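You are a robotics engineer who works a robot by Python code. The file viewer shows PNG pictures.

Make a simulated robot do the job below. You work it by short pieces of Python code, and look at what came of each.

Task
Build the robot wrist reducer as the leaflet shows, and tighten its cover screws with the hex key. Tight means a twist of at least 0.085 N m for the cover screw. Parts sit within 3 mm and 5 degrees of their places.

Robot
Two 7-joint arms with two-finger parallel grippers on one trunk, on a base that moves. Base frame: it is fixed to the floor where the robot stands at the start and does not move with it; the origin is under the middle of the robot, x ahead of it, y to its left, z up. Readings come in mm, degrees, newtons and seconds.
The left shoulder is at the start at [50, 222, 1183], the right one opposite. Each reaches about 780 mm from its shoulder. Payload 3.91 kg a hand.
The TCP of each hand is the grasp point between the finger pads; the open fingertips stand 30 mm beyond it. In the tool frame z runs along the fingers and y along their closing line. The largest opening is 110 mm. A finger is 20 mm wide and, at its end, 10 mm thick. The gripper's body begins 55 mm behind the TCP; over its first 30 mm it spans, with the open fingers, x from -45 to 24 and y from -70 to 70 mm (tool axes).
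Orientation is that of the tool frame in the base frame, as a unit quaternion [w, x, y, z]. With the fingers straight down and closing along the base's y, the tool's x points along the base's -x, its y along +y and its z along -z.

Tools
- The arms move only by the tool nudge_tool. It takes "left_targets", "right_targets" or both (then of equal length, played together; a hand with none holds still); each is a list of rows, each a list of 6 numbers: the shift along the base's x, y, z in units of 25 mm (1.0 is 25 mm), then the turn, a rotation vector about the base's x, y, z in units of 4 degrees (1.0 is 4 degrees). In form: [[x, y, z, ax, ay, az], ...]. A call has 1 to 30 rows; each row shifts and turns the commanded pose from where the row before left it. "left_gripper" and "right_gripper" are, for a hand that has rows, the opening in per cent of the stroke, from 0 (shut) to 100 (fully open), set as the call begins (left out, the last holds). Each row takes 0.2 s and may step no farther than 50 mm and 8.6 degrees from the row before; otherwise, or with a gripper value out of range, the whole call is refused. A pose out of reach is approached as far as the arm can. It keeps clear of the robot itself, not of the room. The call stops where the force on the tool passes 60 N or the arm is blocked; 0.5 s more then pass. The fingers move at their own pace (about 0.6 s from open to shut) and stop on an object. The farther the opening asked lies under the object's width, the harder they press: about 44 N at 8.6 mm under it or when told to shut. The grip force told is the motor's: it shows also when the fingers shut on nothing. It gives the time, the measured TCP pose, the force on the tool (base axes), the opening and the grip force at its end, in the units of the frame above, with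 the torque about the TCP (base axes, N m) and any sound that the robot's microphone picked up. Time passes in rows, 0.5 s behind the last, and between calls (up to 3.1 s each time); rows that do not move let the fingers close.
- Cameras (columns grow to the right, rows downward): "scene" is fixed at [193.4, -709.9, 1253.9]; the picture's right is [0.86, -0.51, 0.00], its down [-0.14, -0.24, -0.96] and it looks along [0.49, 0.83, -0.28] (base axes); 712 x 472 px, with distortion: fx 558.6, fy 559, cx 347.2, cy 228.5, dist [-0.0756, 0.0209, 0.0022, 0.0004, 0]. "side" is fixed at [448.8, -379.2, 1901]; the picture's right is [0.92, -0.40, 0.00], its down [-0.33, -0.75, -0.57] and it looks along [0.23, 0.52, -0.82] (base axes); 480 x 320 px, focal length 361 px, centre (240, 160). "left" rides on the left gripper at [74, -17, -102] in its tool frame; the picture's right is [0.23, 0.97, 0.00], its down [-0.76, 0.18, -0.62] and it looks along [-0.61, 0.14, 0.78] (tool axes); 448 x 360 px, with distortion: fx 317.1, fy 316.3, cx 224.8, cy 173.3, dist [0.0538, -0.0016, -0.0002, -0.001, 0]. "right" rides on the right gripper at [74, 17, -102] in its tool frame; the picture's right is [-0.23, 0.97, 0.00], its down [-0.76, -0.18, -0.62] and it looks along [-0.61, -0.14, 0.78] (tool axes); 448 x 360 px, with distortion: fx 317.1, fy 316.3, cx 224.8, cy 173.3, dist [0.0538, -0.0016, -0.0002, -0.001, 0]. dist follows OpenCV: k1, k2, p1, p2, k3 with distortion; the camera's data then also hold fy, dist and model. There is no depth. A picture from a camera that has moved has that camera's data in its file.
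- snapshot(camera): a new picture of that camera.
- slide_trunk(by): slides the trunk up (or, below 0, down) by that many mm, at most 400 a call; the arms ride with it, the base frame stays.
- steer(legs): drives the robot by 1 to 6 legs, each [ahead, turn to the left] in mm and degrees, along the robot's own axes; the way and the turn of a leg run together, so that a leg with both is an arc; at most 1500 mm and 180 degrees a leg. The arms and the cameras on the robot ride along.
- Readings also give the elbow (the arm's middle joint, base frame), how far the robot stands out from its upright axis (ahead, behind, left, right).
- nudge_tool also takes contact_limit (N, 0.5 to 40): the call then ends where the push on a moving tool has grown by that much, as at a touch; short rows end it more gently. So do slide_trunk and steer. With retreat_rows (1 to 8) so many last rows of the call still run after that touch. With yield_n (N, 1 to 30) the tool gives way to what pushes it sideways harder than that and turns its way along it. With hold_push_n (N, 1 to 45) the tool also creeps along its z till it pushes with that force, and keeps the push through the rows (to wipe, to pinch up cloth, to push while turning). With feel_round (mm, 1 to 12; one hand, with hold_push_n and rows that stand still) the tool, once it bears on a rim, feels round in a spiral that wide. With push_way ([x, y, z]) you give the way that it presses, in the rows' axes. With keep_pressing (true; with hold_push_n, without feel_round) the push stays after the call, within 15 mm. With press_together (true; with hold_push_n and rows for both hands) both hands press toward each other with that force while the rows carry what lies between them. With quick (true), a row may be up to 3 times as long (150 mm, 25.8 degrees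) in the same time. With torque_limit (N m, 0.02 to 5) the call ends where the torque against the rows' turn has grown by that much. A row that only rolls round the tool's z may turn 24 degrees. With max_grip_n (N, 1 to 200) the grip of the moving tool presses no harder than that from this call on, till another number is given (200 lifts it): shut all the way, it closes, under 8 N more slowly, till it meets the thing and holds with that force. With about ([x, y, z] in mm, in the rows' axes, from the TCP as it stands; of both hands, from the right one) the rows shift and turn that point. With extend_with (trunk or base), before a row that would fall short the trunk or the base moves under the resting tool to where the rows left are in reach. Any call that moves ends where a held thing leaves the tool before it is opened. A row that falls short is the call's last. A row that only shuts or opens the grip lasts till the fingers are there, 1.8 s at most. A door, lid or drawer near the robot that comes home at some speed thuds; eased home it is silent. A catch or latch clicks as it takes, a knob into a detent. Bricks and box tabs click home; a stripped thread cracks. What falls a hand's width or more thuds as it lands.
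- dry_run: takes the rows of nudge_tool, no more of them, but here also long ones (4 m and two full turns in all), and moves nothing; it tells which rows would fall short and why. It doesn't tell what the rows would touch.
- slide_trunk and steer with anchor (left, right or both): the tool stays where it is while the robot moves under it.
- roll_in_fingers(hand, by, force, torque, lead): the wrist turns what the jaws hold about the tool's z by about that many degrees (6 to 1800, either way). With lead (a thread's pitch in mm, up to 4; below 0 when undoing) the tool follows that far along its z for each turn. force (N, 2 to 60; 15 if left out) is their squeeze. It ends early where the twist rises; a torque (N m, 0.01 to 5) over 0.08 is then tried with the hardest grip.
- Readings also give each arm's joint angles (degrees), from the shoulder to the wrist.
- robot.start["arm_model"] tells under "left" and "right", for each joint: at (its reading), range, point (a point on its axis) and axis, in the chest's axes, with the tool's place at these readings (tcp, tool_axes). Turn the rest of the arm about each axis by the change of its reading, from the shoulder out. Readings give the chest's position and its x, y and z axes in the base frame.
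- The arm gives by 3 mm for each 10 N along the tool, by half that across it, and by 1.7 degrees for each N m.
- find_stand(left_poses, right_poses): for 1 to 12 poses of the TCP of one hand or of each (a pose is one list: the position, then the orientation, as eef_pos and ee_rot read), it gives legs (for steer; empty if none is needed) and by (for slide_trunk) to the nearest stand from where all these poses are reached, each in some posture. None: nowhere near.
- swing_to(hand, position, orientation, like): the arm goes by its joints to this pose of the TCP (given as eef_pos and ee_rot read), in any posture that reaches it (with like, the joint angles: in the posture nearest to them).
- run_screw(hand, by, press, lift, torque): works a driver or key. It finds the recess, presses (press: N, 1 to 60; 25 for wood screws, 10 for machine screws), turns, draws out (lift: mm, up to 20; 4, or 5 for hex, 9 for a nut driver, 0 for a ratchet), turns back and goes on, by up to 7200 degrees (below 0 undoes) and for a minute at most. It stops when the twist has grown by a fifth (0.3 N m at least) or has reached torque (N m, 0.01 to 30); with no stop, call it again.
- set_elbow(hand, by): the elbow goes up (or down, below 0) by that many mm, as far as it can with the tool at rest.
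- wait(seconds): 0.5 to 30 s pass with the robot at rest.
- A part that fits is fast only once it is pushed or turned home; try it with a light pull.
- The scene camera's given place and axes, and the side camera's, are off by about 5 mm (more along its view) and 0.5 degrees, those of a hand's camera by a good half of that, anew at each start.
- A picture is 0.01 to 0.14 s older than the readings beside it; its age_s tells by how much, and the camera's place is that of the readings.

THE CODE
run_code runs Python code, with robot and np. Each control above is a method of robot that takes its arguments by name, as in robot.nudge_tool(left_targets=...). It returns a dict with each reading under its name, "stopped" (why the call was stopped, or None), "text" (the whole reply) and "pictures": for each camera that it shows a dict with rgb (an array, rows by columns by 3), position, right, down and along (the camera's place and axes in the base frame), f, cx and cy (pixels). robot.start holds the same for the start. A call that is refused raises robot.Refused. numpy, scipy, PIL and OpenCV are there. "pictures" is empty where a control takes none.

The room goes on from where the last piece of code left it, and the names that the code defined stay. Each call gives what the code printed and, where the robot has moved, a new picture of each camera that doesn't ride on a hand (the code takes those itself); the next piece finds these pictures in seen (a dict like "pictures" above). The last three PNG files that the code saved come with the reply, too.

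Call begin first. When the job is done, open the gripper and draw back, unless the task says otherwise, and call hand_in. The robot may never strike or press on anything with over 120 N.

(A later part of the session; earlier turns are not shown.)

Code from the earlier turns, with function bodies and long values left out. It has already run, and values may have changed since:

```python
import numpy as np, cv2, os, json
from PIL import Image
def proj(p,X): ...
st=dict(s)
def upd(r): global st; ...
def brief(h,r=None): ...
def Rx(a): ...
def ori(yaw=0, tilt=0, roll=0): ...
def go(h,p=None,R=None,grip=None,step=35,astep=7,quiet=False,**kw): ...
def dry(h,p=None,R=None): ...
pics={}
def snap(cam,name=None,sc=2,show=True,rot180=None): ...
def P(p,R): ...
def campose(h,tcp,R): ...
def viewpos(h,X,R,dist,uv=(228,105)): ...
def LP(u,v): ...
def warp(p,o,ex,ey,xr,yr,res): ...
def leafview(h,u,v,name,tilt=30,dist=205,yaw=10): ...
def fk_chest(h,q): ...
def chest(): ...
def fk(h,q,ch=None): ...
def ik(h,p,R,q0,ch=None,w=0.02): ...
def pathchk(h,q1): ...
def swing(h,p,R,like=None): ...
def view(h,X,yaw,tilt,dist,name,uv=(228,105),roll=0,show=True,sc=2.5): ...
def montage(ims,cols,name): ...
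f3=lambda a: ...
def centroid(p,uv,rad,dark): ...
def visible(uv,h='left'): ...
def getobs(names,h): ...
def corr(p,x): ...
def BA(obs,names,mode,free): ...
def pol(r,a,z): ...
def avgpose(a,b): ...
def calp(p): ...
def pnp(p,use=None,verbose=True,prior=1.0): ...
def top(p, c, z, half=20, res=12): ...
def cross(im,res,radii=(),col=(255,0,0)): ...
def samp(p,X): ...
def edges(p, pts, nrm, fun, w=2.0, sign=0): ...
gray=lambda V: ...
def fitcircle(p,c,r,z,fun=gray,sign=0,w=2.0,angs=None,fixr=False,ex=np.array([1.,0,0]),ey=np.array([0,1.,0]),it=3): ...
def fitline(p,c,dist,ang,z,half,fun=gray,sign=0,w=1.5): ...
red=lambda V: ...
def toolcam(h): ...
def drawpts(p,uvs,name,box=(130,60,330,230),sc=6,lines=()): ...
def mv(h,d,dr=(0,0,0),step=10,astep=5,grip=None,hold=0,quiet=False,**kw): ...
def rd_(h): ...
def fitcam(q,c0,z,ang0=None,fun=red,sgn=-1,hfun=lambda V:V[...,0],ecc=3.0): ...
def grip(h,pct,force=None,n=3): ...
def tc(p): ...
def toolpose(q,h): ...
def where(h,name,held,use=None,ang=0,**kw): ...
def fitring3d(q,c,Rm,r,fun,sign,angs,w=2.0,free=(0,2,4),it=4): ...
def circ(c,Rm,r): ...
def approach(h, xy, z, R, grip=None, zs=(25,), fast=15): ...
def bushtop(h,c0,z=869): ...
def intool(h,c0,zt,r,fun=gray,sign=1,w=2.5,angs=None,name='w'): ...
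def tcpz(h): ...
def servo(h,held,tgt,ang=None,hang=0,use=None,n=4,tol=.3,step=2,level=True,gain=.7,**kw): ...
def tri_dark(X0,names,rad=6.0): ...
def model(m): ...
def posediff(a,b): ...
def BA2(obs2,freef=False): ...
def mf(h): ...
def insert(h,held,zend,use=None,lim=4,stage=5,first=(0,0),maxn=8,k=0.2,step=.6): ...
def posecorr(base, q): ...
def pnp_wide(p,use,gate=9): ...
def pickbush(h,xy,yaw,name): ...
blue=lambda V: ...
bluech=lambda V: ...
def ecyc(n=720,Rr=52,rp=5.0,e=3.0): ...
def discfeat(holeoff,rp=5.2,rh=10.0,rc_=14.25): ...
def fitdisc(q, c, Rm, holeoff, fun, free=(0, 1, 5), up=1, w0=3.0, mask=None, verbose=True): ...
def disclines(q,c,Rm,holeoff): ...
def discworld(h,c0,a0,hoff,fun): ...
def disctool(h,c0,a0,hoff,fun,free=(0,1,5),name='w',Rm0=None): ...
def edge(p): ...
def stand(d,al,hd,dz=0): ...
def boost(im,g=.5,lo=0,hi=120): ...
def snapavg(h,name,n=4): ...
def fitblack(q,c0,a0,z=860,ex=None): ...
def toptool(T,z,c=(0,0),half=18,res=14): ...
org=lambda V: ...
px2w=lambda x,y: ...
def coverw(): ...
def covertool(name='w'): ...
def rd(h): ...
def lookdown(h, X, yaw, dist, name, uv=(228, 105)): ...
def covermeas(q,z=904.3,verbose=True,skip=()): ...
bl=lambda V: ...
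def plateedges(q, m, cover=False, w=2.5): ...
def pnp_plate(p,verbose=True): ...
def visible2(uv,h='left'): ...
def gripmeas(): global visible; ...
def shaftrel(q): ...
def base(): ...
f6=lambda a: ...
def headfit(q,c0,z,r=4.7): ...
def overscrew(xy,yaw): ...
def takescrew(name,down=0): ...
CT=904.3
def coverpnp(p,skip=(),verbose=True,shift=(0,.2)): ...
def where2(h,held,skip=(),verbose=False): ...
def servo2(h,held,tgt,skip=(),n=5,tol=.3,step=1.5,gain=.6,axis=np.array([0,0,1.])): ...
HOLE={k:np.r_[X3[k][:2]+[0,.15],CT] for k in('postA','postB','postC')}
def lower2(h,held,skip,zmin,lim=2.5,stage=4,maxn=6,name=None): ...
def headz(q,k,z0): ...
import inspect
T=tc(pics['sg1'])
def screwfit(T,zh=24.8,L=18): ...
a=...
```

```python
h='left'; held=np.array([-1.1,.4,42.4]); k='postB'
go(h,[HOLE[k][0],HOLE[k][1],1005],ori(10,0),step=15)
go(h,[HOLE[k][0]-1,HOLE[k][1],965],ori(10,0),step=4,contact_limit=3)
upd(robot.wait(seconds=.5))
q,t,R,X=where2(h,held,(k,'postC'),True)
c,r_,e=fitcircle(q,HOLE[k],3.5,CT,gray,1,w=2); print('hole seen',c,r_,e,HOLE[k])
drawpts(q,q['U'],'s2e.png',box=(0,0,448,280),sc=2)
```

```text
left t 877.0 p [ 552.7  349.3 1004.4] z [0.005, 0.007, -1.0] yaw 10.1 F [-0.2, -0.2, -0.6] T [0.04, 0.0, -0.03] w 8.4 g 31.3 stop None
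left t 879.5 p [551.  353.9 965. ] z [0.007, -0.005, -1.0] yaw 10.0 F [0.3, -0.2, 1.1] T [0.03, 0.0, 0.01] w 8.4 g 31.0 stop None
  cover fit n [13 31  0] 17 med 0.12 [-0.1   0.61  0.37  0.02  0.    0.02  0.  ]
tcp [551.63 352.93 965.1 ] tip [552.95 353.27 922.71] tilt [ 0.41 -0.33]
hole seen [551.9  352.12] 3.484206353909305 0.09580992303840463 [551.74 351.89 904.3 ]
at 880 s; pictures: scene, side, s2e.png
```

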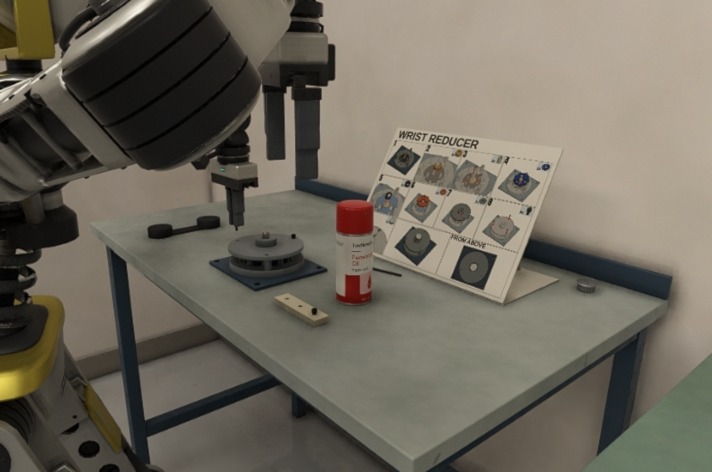

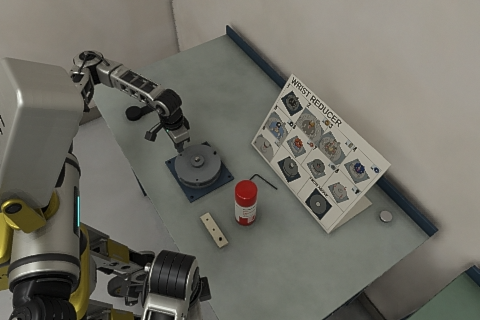

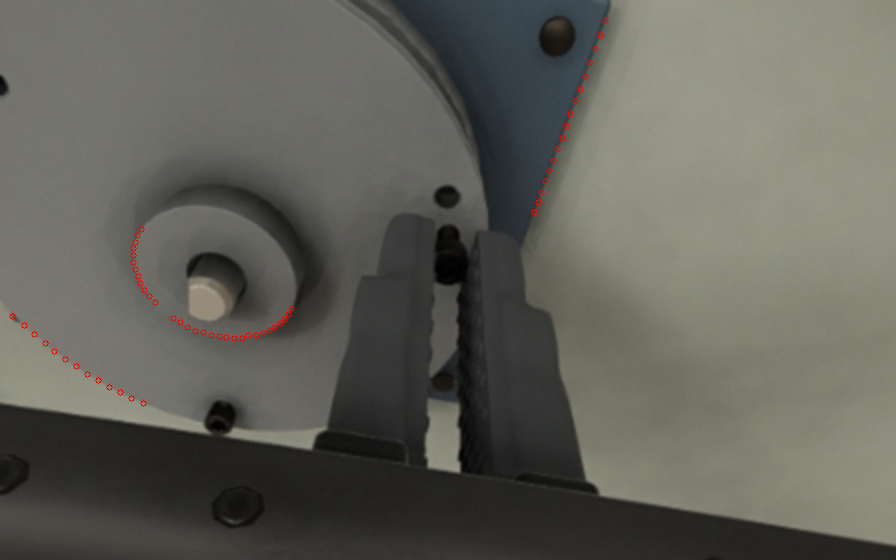

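```python
HB=np.array([551.85,352.05,904.3]); sk=('postB','postC')
q,t,R,X=servo2(h,held,HB+[0,0,2.8],skip=sk,n=6)
a=drawpts(q,[],None,box=(195,90,255,155),sc=10,lines=[proj(q,circ(HB,np.eye(3),3.5))]); Image.fromarray(boost(a,.6,0,170)).save('s2f.png')
```

```text
tcp [551.65 352.91 965.13] tip [552.95 353.27 922.73] tilt [ 0.4  -0.32]
tcp [550.64 351.72 949.78] tip [551.96 352.09 907.38] tilt [ 0.42 -0.29]
err [0.11 0.04 0.28]
at 883 s; pictures: scene, side, s2f.png
```

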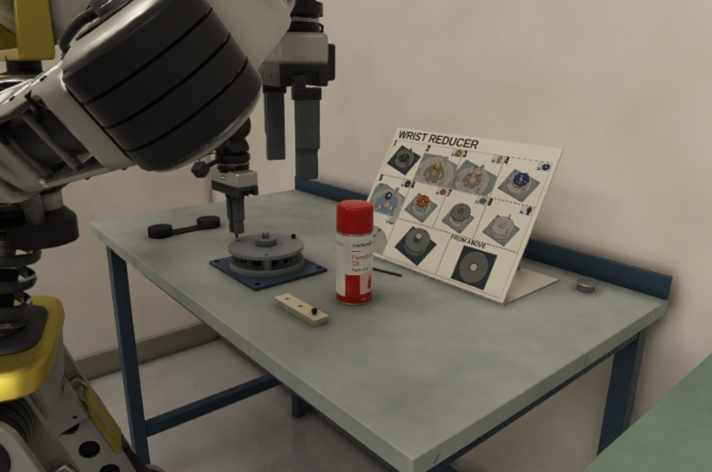

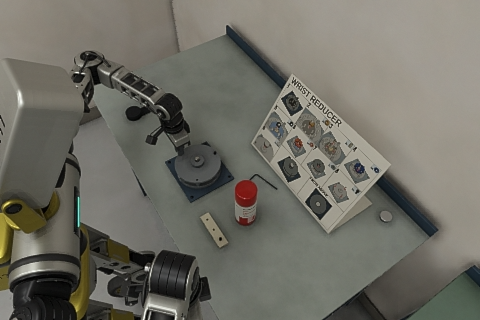

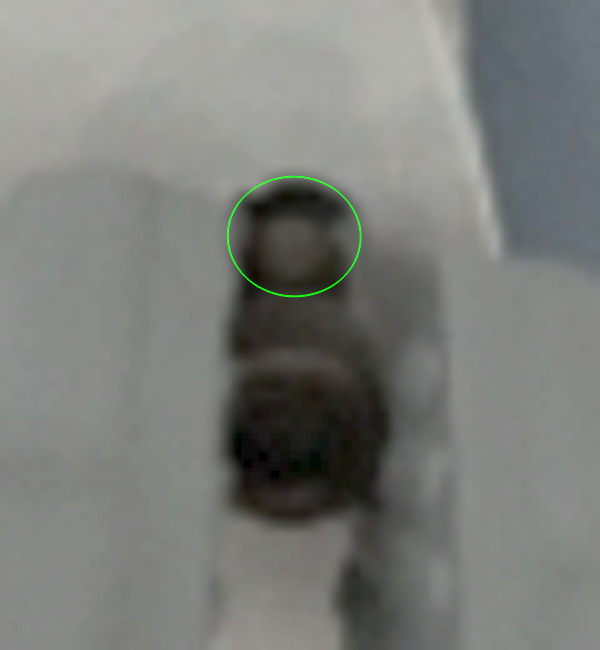

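```python
q,t,R,X=lower2(h,held,sk,898.5,lim=3,stage=3.4,maxn=3,name='s2g.png')
```

```text
tcp [549.69 352.11 946.56] tip [550.96 352.47 904.16] tilt [ 0.35 -0.31]
   F [ 0.13 -0.23 -0.04] 
tcp [549.7  352.69 943.74] tip [551.04 353.04 901.35] tilt [ 0.43 -0.32]
   F [-0.07 -0.15  0.07] STOP
at 889 s; pictures: scene, side, s2g.png
```

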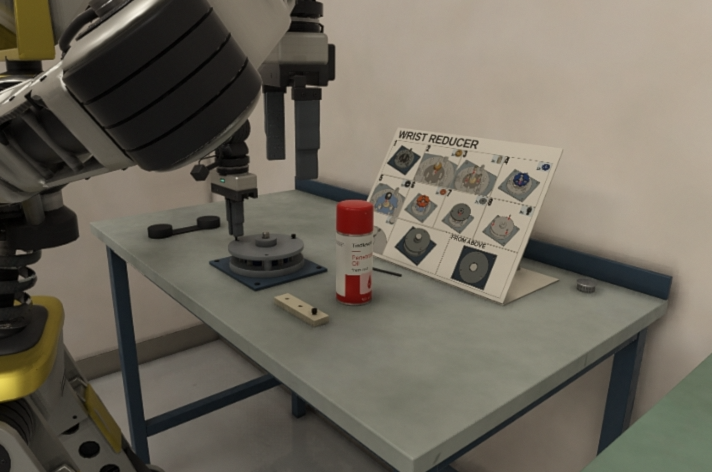

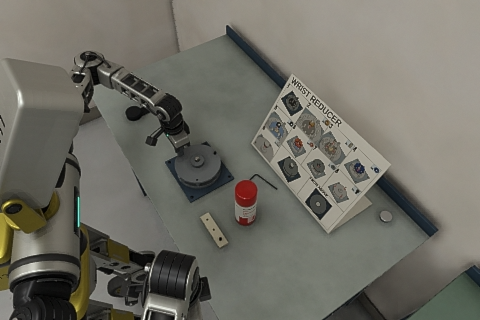

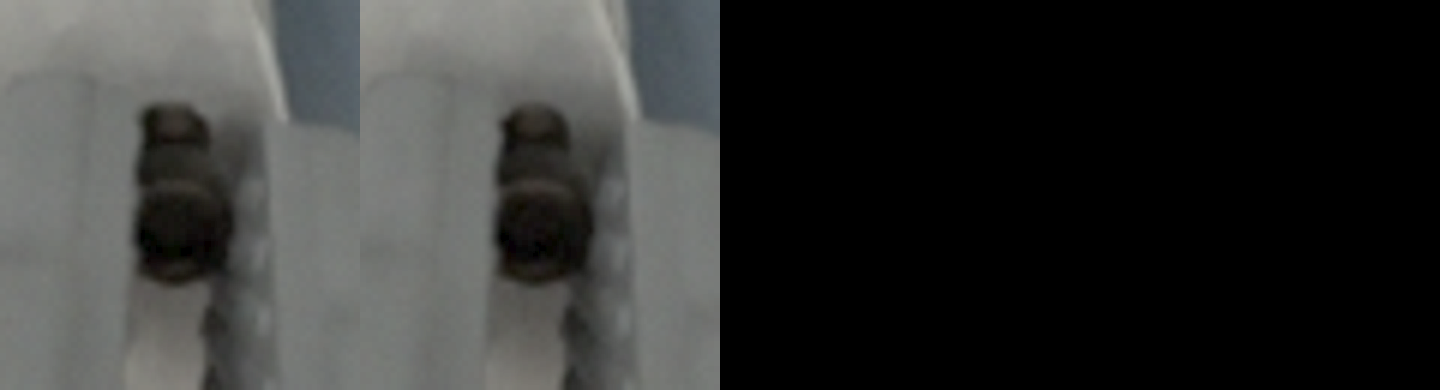

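```python
mv(h,(0.7,-0.9,0.5),step=.3,contact_limit=4,hold=2,quiet=True)
q,t,R,X=where2(h,held,sk); print(X-HB, st['stopped'])
a=drawpts(q,[],None,box=(195,90,255,155),sc=10,lines=[proj(q,circ(HB,np.eye(3),3.5))]); Image.fromarray(boost(a,.6,0,170)).save('s2h.png')
```

```text
tcp [550.47 351.31 945.01] tip [551.77 351.67 902.61] tilt [ 0.39 -0.31]
[-0.08 -0.38 -1.69] None
at 890 s; pictures: scene, side, s2h.png
```

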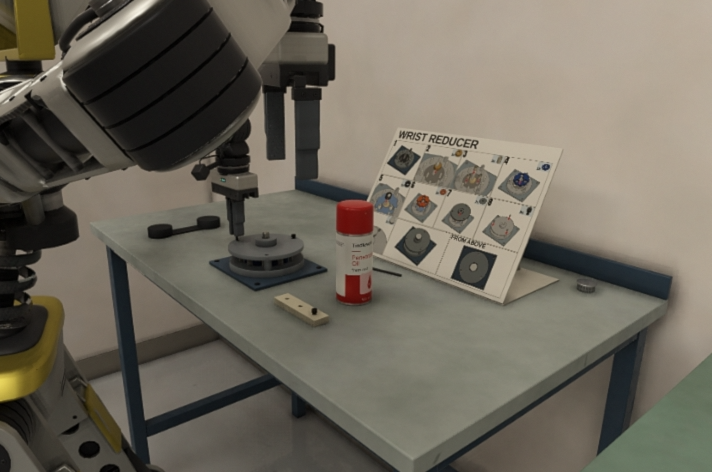

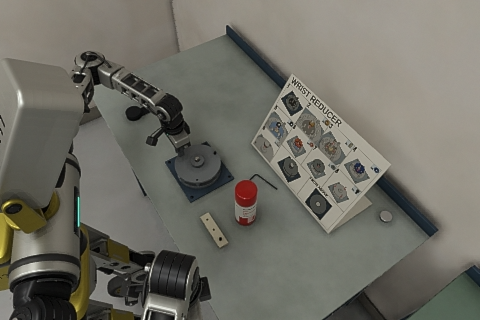

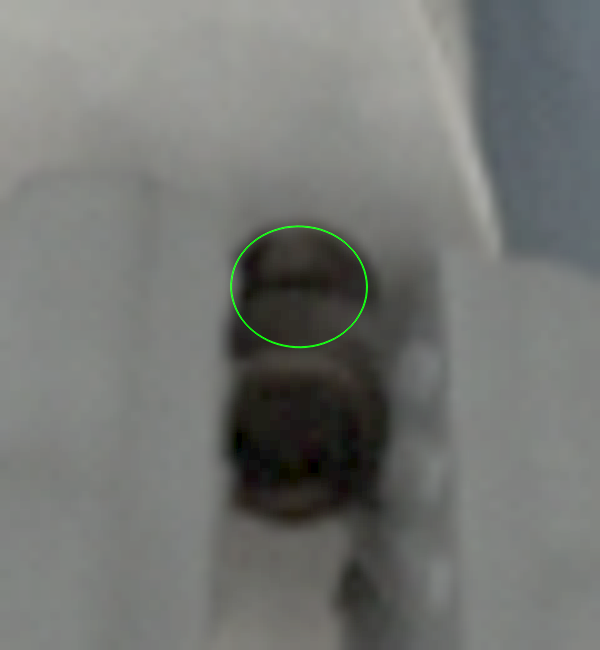

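```python
q,t,R,X=lower2(h,held,sk,897.8,lim=4,stage=2.7,maxn=2,name='s2i.png')
```

```text
tcp [550.52 351.31 943.82] tip [551.83 351.65 901.43] tilt [ 0.4  -0.33]
   F [-0.23  0.36  0.58] STOP
at 893 s; pictures: scene, side, s2i.png
```

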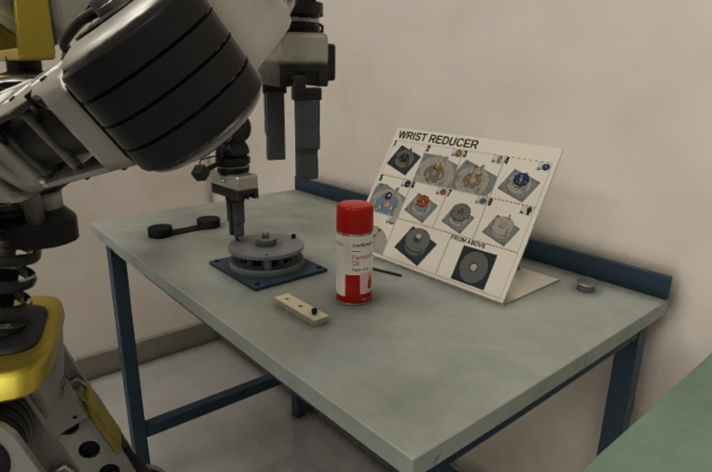

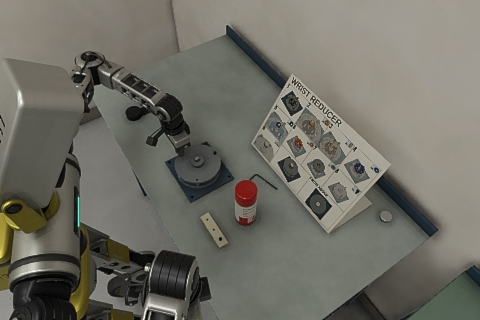

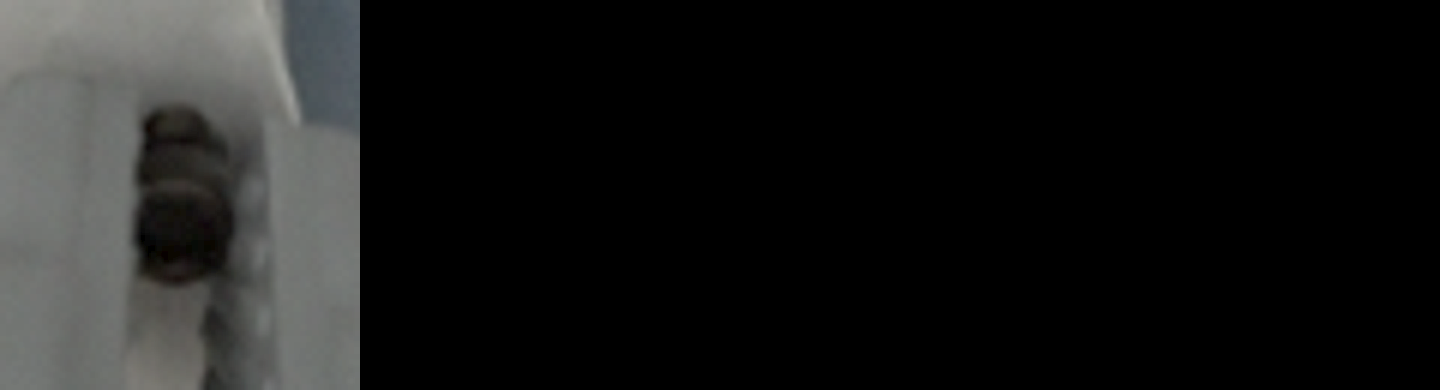

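```python
held=np.array([.1,.3,39.6])
mv(h,(0,0,1.5),step=.5,hold=1,quiet=True)
q,t,R,X=servo2(h,held,np.array([551.85,352.25,905.6]),skip=sk,n=4,tol=.35,step=.4)
a=drawpts(snapavg(h,'w',3),[],None,box=(195,90,255,155),sc=10,lines=[]); b=drawpts(q,[],None,box=(195,90,255,155),sc=10,lines=[proj(q,circ(HB,np.eye(3),3.5))]); montage([boost(a,.6,0,170),boost(b,.6,0,170)],2,'s2j.png')
```

```text
tcp [551.1  350.92 944.93] tip [551.22 350.98 905.32] tilt [ 0.39 -0.31]
tcp [551.51 352.   944.9 ] tip [551.62 352.06 905.29] tilt [ 0.38 -0.32]
err [-0.23 -0.19 -0.31]
at 895 s; pictures: scene, side, s2j.png
```

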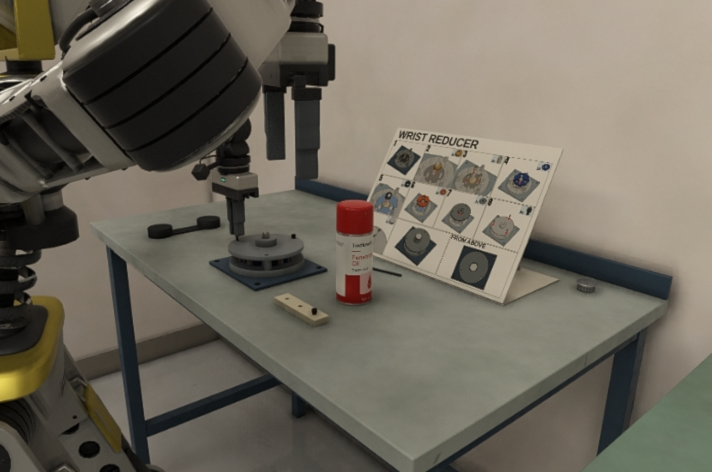

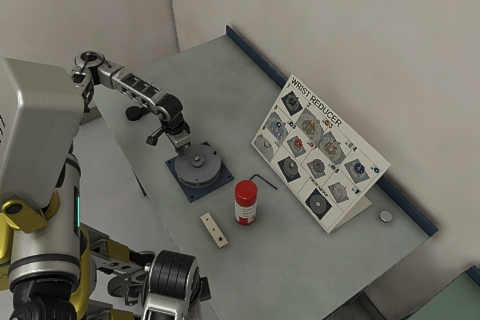

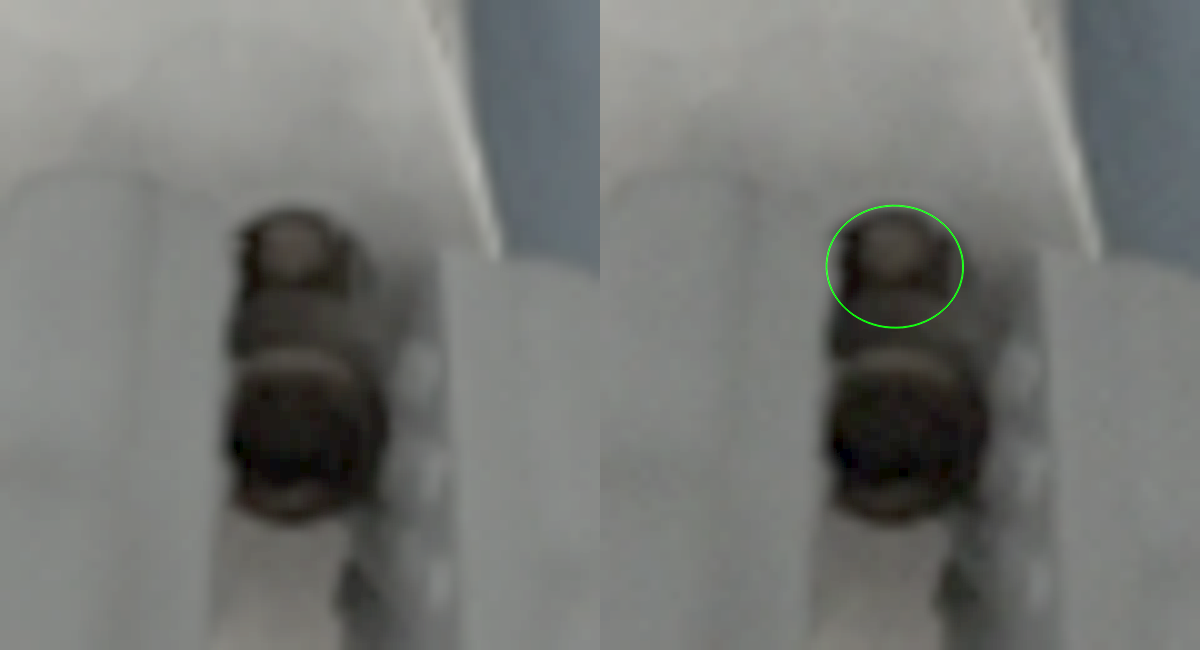

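```python
r=mv(h,(0.3,0.1,-2.5),step=.3,contact_limit=4,quiet=True); print(r['stopped'])
upd(robot.wait(seconds=.5)); print(mf(h)); q,t,R,X=where2(h,held,sk)
if not r['stopped']:
    q,t,R,X=lower2(h,held,sk,900,lim=3,stage=2.5,maxn=2,name='s2k.png')
```

```text
None
[ 0.35 -0.09  0.25]
tcp [551.37 352.71 942.98] tip [551.48 352.76 903.37] tilt [ 0.38 -0.33]
tcp [551.69 352.11 939.8 ] tip [551.79 352.17 900.2 ] tilt [ 0.36 -0.32]
   F [ 0.77  0.32 -0.12] 
tcp [551.43 352.35 936.91] tip [551.31 352.29 897.3 ] tilt [ 0.04 -0.49]
   F [2.91 0.53 0.35]
at 902 s; pictures: scene, side, s2k.png
```

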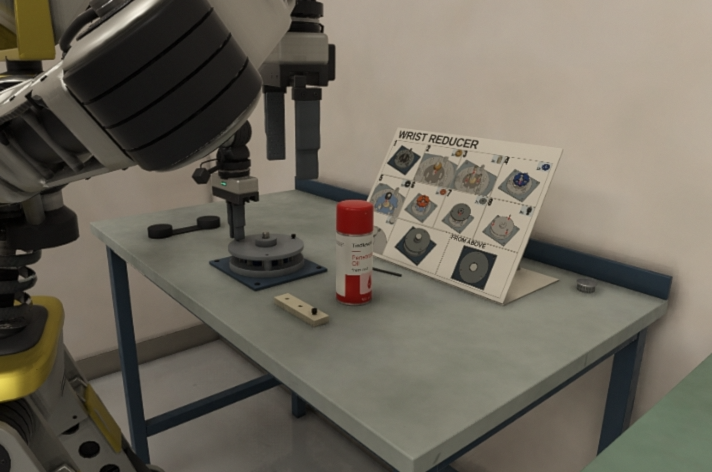

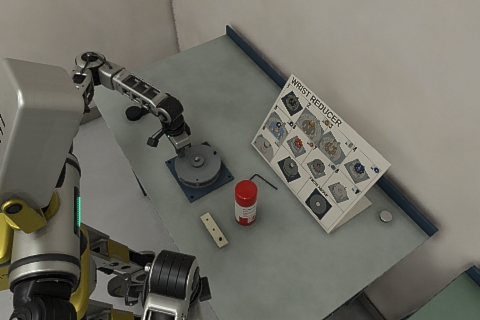

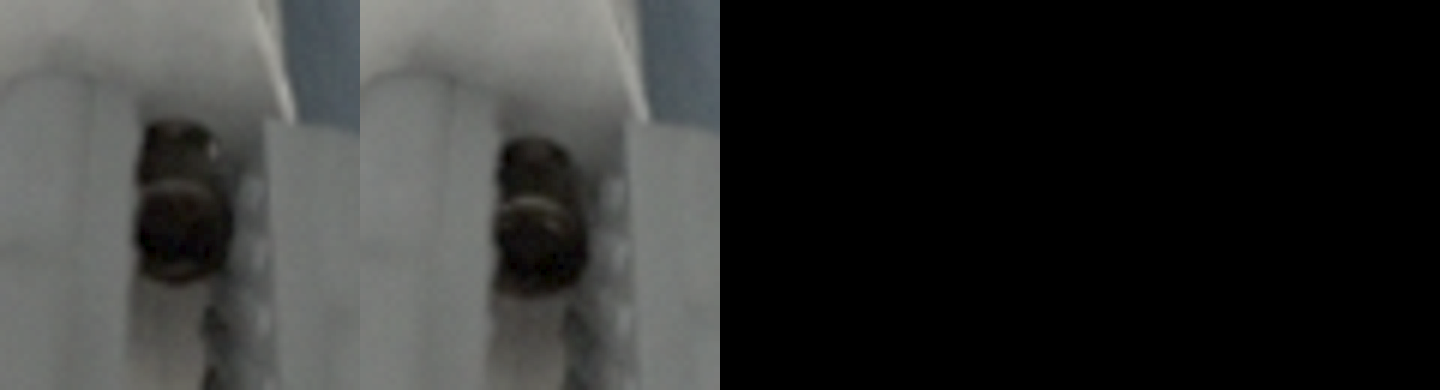

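```python
grip(h,18,n=4)
upd(robot.wait(seconds=.5))
q,t,R,X=where2(h,held,sk); HOLE['postB']=np.array([551.85,352.1,904.3]); z=headz(q,'postB',914)
a=drawpts(snapavg(h,'w',3),[],None,box=(195,95,265,165),sc=10); Image.fromarray(boost(a,.6,0,170)).save('s2l.png')
```

```text
left t 903.4 p [551.3 350.5 937.1] z [0.001, -0.008, -1.0] yaw 10.1 F [-0.5, 0.6, 0.4] T [-0.02, 0.01, -0.02] w 19.7 g 0.1 stop None
tcp [551.19 351.37 936.8 ] tip [551.04 351.34 897.19] tilt [ 0.01 -0.44]
head top z 914.90 side offset -0.27 e 0.06
at 904 s; pictures: scene, side, s2l.png
```

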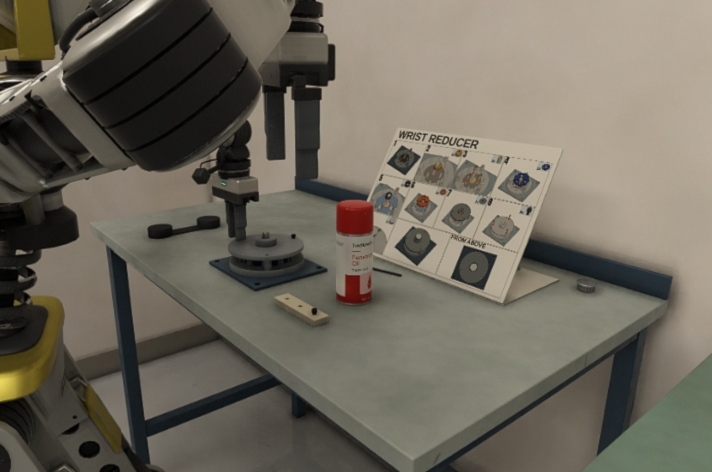

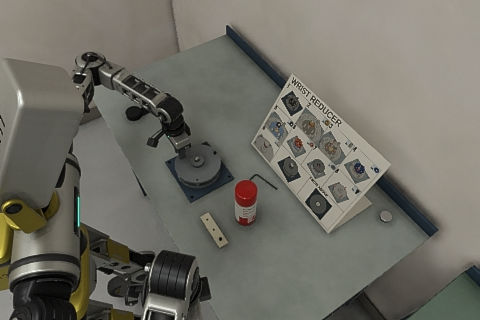

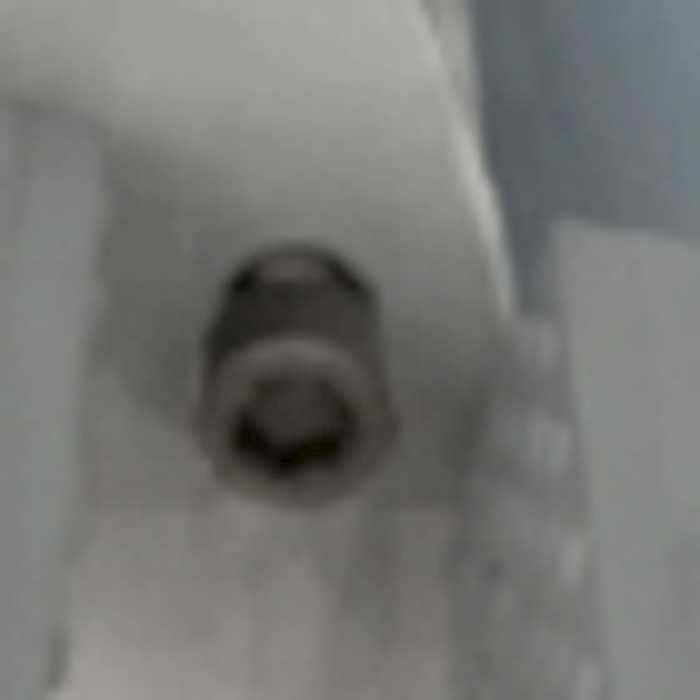

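```python
def startthread(k,sk,name,by=540):
    h='left'
    q,t,R,X=servo2(h,np.array([0,.3,25.]),np.r_[HOLE[k][:2],913.8],skip=sk,n=4,tol=.4,step=.5)
    r=upd(robot.roll_in_fingers(hand=h,by=by,force=12,torque=0.05,lead=1.0)); print(r['text'][:500]); brief(h)
    upd(robot.wait(seconds=.5))
    q,t,R,X=where2(h,np.array([0,.3,25.]),sk); z=headz(q,k,913.5)
    a=drawpts(snapavg(h,'w',3),[],None,box=(195,95,265,165),sc=10); Image.fromarray(boost(a,.6,0,170)).save(name)
startthread('postB',sk,'s2m.png')
```

```text
tcp [551.12 351.36 936.83] tip [551.08 351.47 911.82] tilt [ 0.01 -0.43]
tcp [551.68 353.33 939.02] tip [551.65 353.4  914.01] tilt [ 0.06 -0.51]
tcp [552.58 352.69 938.95] tip [552.56 352.75 913.95] tilt [ 0.08 -0.53]
tcp [552.42 351.76 938.81] tip [552.4  351.87 913.81] tilt [ 0.07 -0.44]
tcp [552.35 351.72 938.8 ] tip [552.33 351.83 913.79] tilt [ 0.07 -0.44]
err [ 0.48 -0.27 -0.01]
clock: 940.9
left_eef_pos: [551.3, 352.6, 937.0]
left_ee_rot: [-0.003, -0.087, 0.996, -0.004]
left_force: [-0.6, -0.2, 0.5]
left_mean force: [-0.03, 0.07, 0.14]
left_ft_torque: [0.03, 0.02, -0.01]
left_grip_width: 15.9
left_grasp_force: 0.1
left_joint angles: [48.0, 72.0, -53.7, 122.8, -101.8, 92.6, -114.1]
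left_elbow: [375.3, 583.0, 1116.8]
right_eef_pos: [427.9, -190.8, 1179.9]
right_ee_rot: [0.001, 0.081, 0.997, 0.001]
right_force: [0.7, 0.0, 0.6]
right_mean force: [-0.12, -0.44, 0.02]
right_
left t 940.9 p [551.3 352.6 937. ] z [-0.005, -0.008, -1.0] yaw 10.0 F [-0.6, -0.2, 0.5] T [0.03, 0.02, -0.01] w 15.9 g 0.1 stop None
tcp [551.98 352.31 937.51] tip [551.82 352.39 912.51] tilt [-0.25 -0.51]
head top z 913.22 side offset -0.26 e 0.08
at 941 s; pictures: scene, side, s2m.png
```

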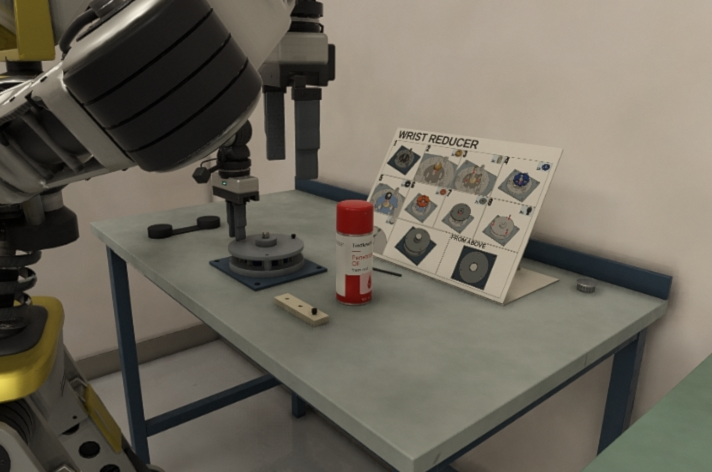

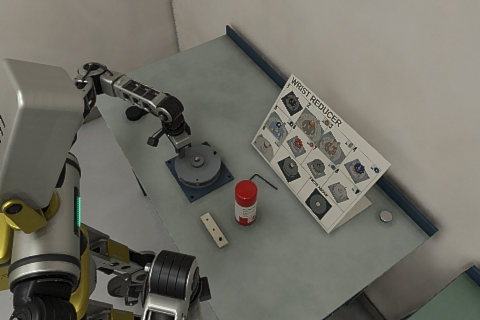

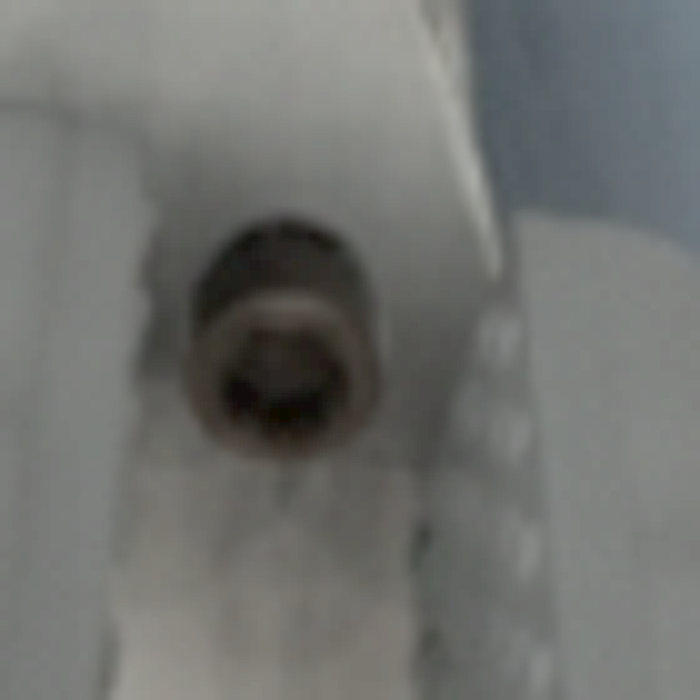

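```python
mv(h,(0,0,15),step=1.5,contact_limit=4,quiet=True)
go(h,[552,352,1010],step=10,quiet=True)
print(dry(h,[568,33,900],ori(10,0)))
go(h,[568,33.2,1010],ori(10,0),step=20,grip=26)
go(h,[568,33.2,950],ori(10,0),step=8)
ci=overscrew(np.array([568.0,33.2]),10)
brief('left')
a=drawpts(snapavg('left','w',3),[],None,box=(170,80,290,190),sc=7); Image.fromarray(boost(a,.6,0,170)).save('s3b.png')
```

```text
every row is in reach
left t 949.0 p [ 568.9   35.9 1012.3] z [0.0, -0.002, -1.0] yaw 9.9 F [0.8, -1.0, 0.3] T [-0.02, 0.01, 0.0] w 29.0 g 0.1 stop None
left t 951.0 p [567.2  32.1 949.6] z [0.0, -0.004, -1.0] yaw 9.9 F [-0.4, -0.6, -0.9] T [-0.01, 0.05, -0.02] w 29.0 g 0.1 stop None
head [568.36  33.68] 0.10695236360975002 tcp [567.4   35.37 909.95]
in tool [ 0.7  -0.14 23.74] 0.08327490061373943 None
left t 960.7 p [569.1  33.3 894.2] z [0.0, -0.002, -1.0] yaw 9.9 F [0.0, 0.5, -0.5] T [0.0, 0.01, -0.04] w 29.0 g 0.0 stop None
at 961 s; pictures: scene, side, s3b.png
```

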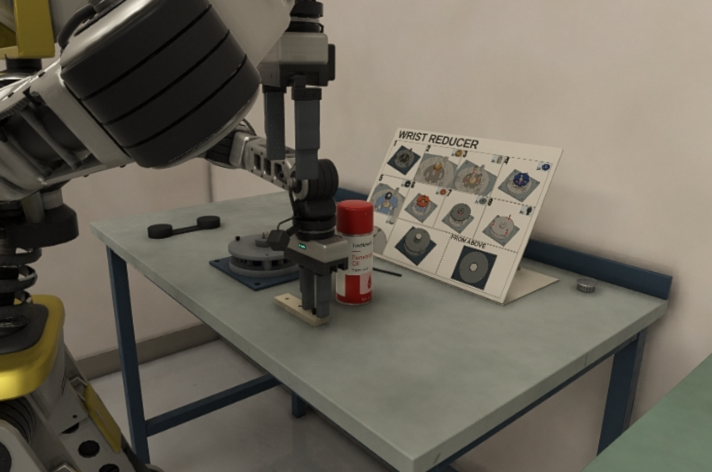

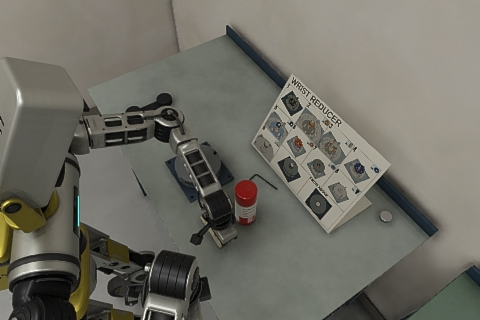

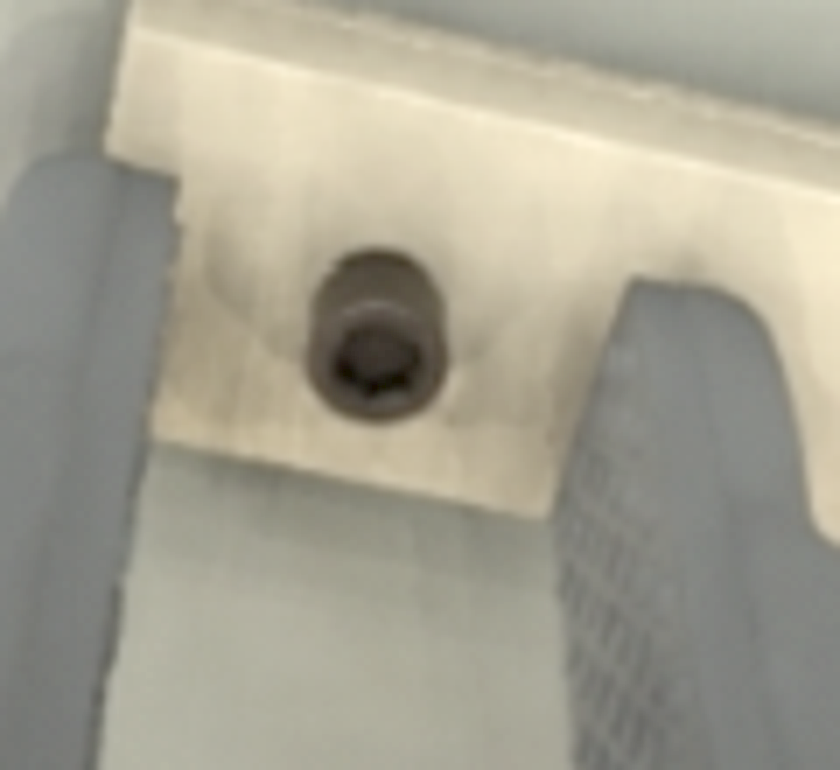

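```python
ci=takescrew('s3c.png',0)
T=tc(pics['sg1']); c,c2,Ls=screwfit(T,zh=ci[2],L=15)
```

```text
in tool [ 0.71 -0.16 23.74]
left t 964.3 p [569.1  33.1 894.4] z [0.0, -0.002, -1.0] yaw 9.9 F [-0.9, 0.0, -0.3] T [0.01, 0.0, -0.02] w 8.6 g 15.3 stop None
left t 965.0 p [569.   33.1 894.4] z [0.0, -0.002, -1.0] yaw 9.9 F [-0.2, -0.8, -0.4] T [0.01, -0.02, -0.04] w 8.5 g 30.6 stop None
left t 969.3 p [569.   32.7 908.7] z [0.0, -0.002, -1.0] yaw 9.9 F [0.0, 0.5, 0.0] T [-0.03, 0.03, -0.01] w 8.5 g 30.9 stop None
head [0.84 0.19] 0.07652643134330006 tip [1.63 0.06] 0.06460378792942434
at 971 s; pictures: scene, side, s3c.png
```

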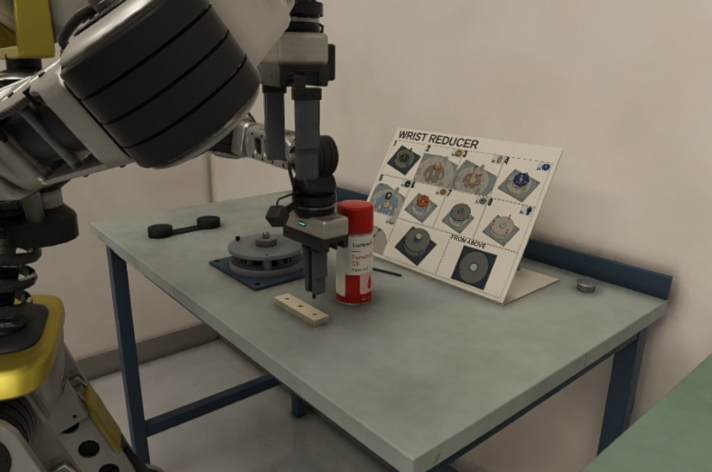

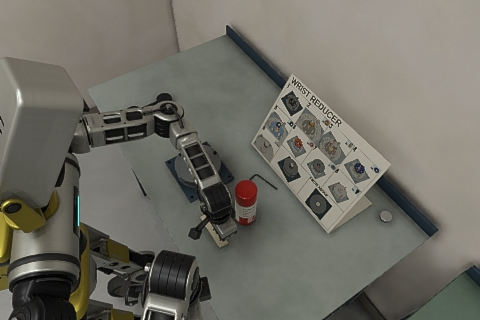

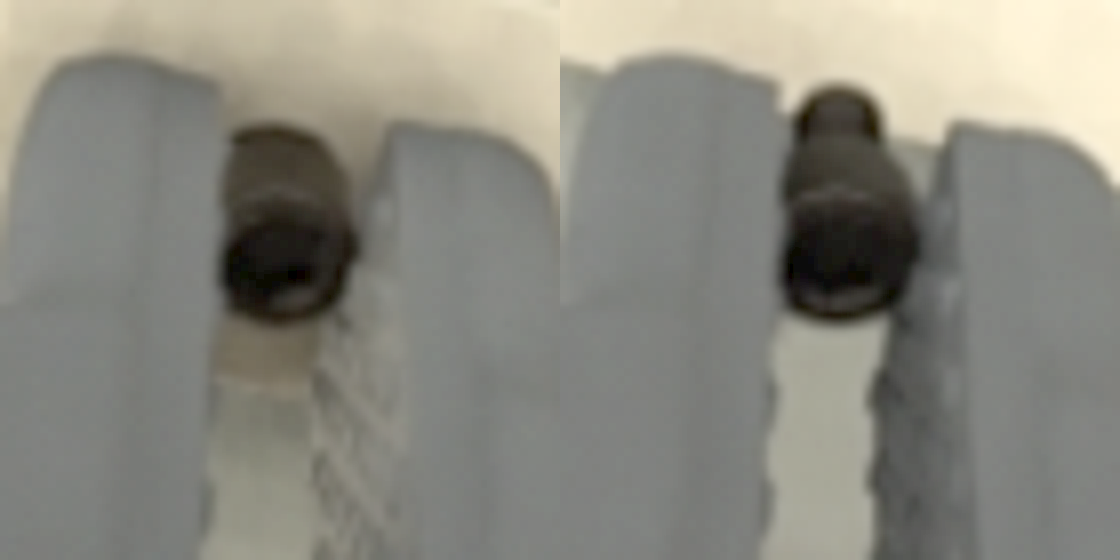

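```python
held=np.array([1.6,.15,38.7]); k='postA'; sk=('postA','postB','postC')
go(h,[565,35,1005],ori(10,0),step=8,quiet=True)
go(h,[HOLE[k][0],HOLE[k][1],1005],ori(10,0),step=15)
go(h,[HOLE[k][0]+1.5,HOLE[k][1],962],ori(10,0),step=4,contact_limit=3)
upd(robot.wait(seconds=.5))
q,t,R,X=where2(h,held,sk,True)
c,r_,e=fitcircle(q,HOLE[k],3.5,CT,gray,1,w=2); print('hole seen',c,r_,e,HOLE[k])
drawpts(q,q['U'],'s3e.png',box=(0,0,448,280),sc=2)
if np.linalg.norm(c-HOLE[k][:2])<1: 
    HOLE[k]=np.r_[c,CT]
    q,t,R,X=servo2(h,held,HOLE[k]+[0,0,1.8],skip=sk,n=6,tol=.35)
    a=drawpts(snapavg(h,'w',3),[],None,box=(195,90,255,155),sc=10,lines=[]); b=drawpts(q,[],None,box=(195,90,255,155),sc=10,lines=[proj(q,circ(HOLE[k],np.eye(3),3.5))]); montage([boost(a,.6,0,170),boost(b,.6,0,170)],2,'s3f.png')
```

```text
left t 976.6 p [ 571.3  236.7 1004.6] z [-0.004, -0.0, -1.0] yaw 10.3 F [1.0, -0.9, 0.4] T [-0.02, 0.01, 0.0] w 8.5 g 30.9 stop None
left t 979.1 p [571.1 239.1 963.1] z [0.002, -0.004, -1.0] yaw 9.9 F [-0.6, -0.6, -1.3] T [0.01, -0.02, -0.01] w 8.5 g 30.9 stop None
  cover fit n [41 17] 33 med 0.10 [-0.72  0.9   0.62  0.06  0.01 -0.04  0.  ]
tcp [571.81 238.54 963.  ] tip [570.29 238.32 924.29] tilt [ 0.12 -0.15]
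hole seen [569.98 237.5 ] 3.4510186344329634 0.10230197272021035 [570.42 237.68 904.3 ]
tcp [571.8  238.54 962.93] tip [570.3  238.33 924.23] tilt [ 0.14 -0.13]
tcp [572.28 237.19 944.92] tip [570.77 236.96 906.22] tilt [ 0.14 -0.17]
tcp [571.33 237.7  944.92] tip [569.84 237.45 906.22] tilt [ 0.15 -0.18]
err [-0.14 -0.04  0.12]
at 984 s; pictures: scene, side, s3e.png, s3f.png
```

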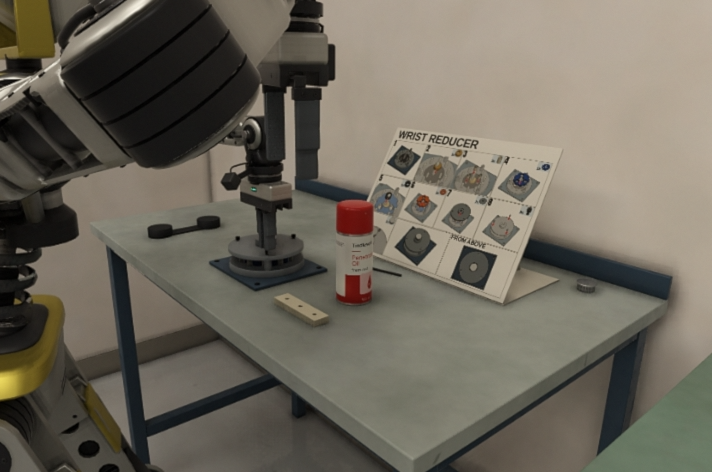

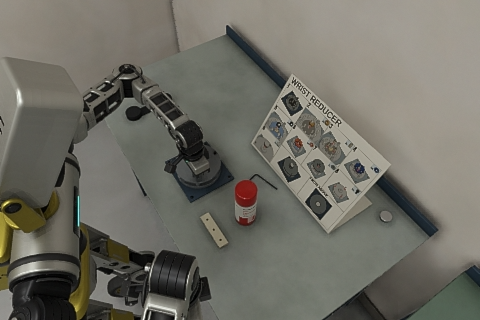

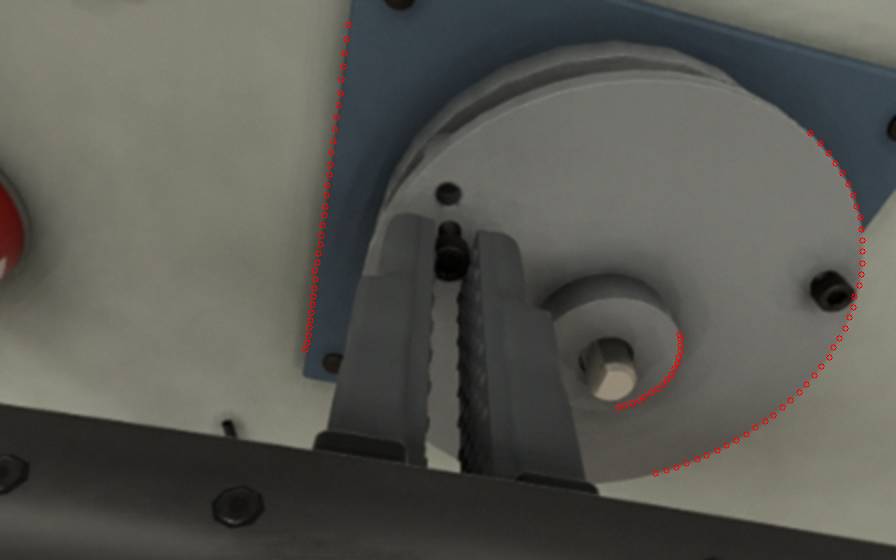

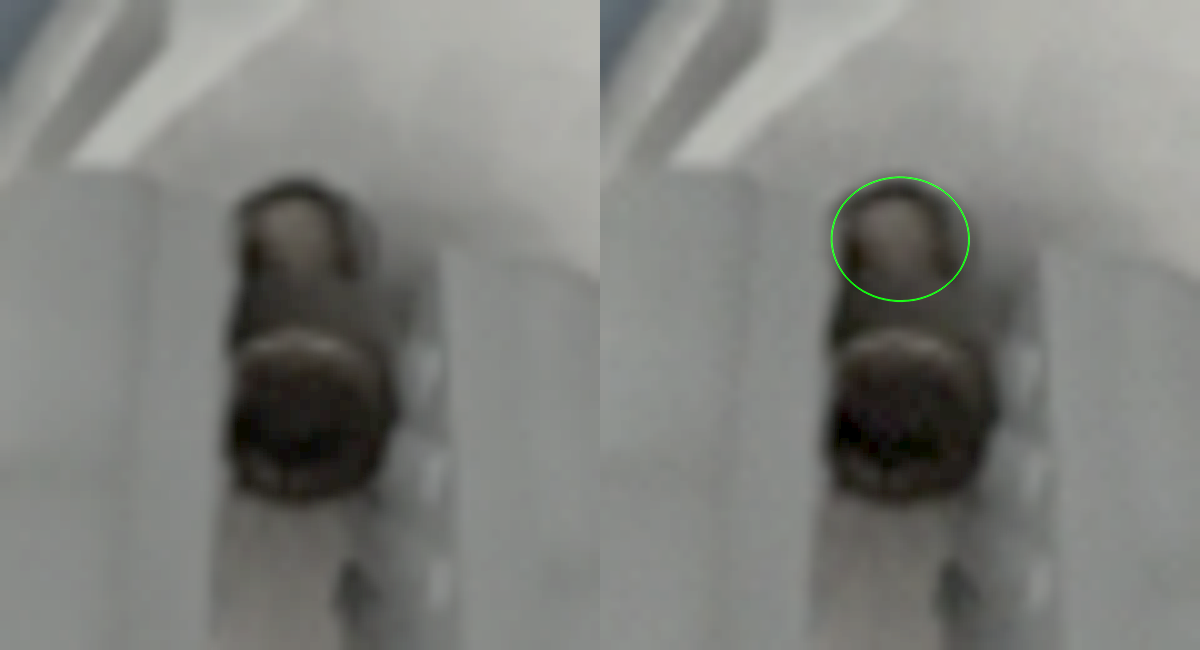

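```python
r=mv(h,(0.5,0.25,-3.0),step=.3,contact_limit=3,quiet=True); print(r['stopped'])
upd(robot.wait(seconds=.5)); print(mf(h)); q,t,R,X=where2(h,held,sk)
if not r['stopped']:
    q,t,R,X=lower2(h,held,sk,900.6,lim=3,stage=2.8,maxn=2,name='s3g.png')
```

```text
None
[-0.13  0.   -0.11]
tcp [572.19 237.16 940.61] tip [570.7  236.94 901.9 ] tilt [ 0.16 -0.14]
tcp [571.46 237.66 938.53] tip [569.97 237.44 899.83] tilt [ 0.16 -0.14]
   F [-0.15  0.08  0.1 ]
at 989 s; pictures: scene, side, s3g.png
```

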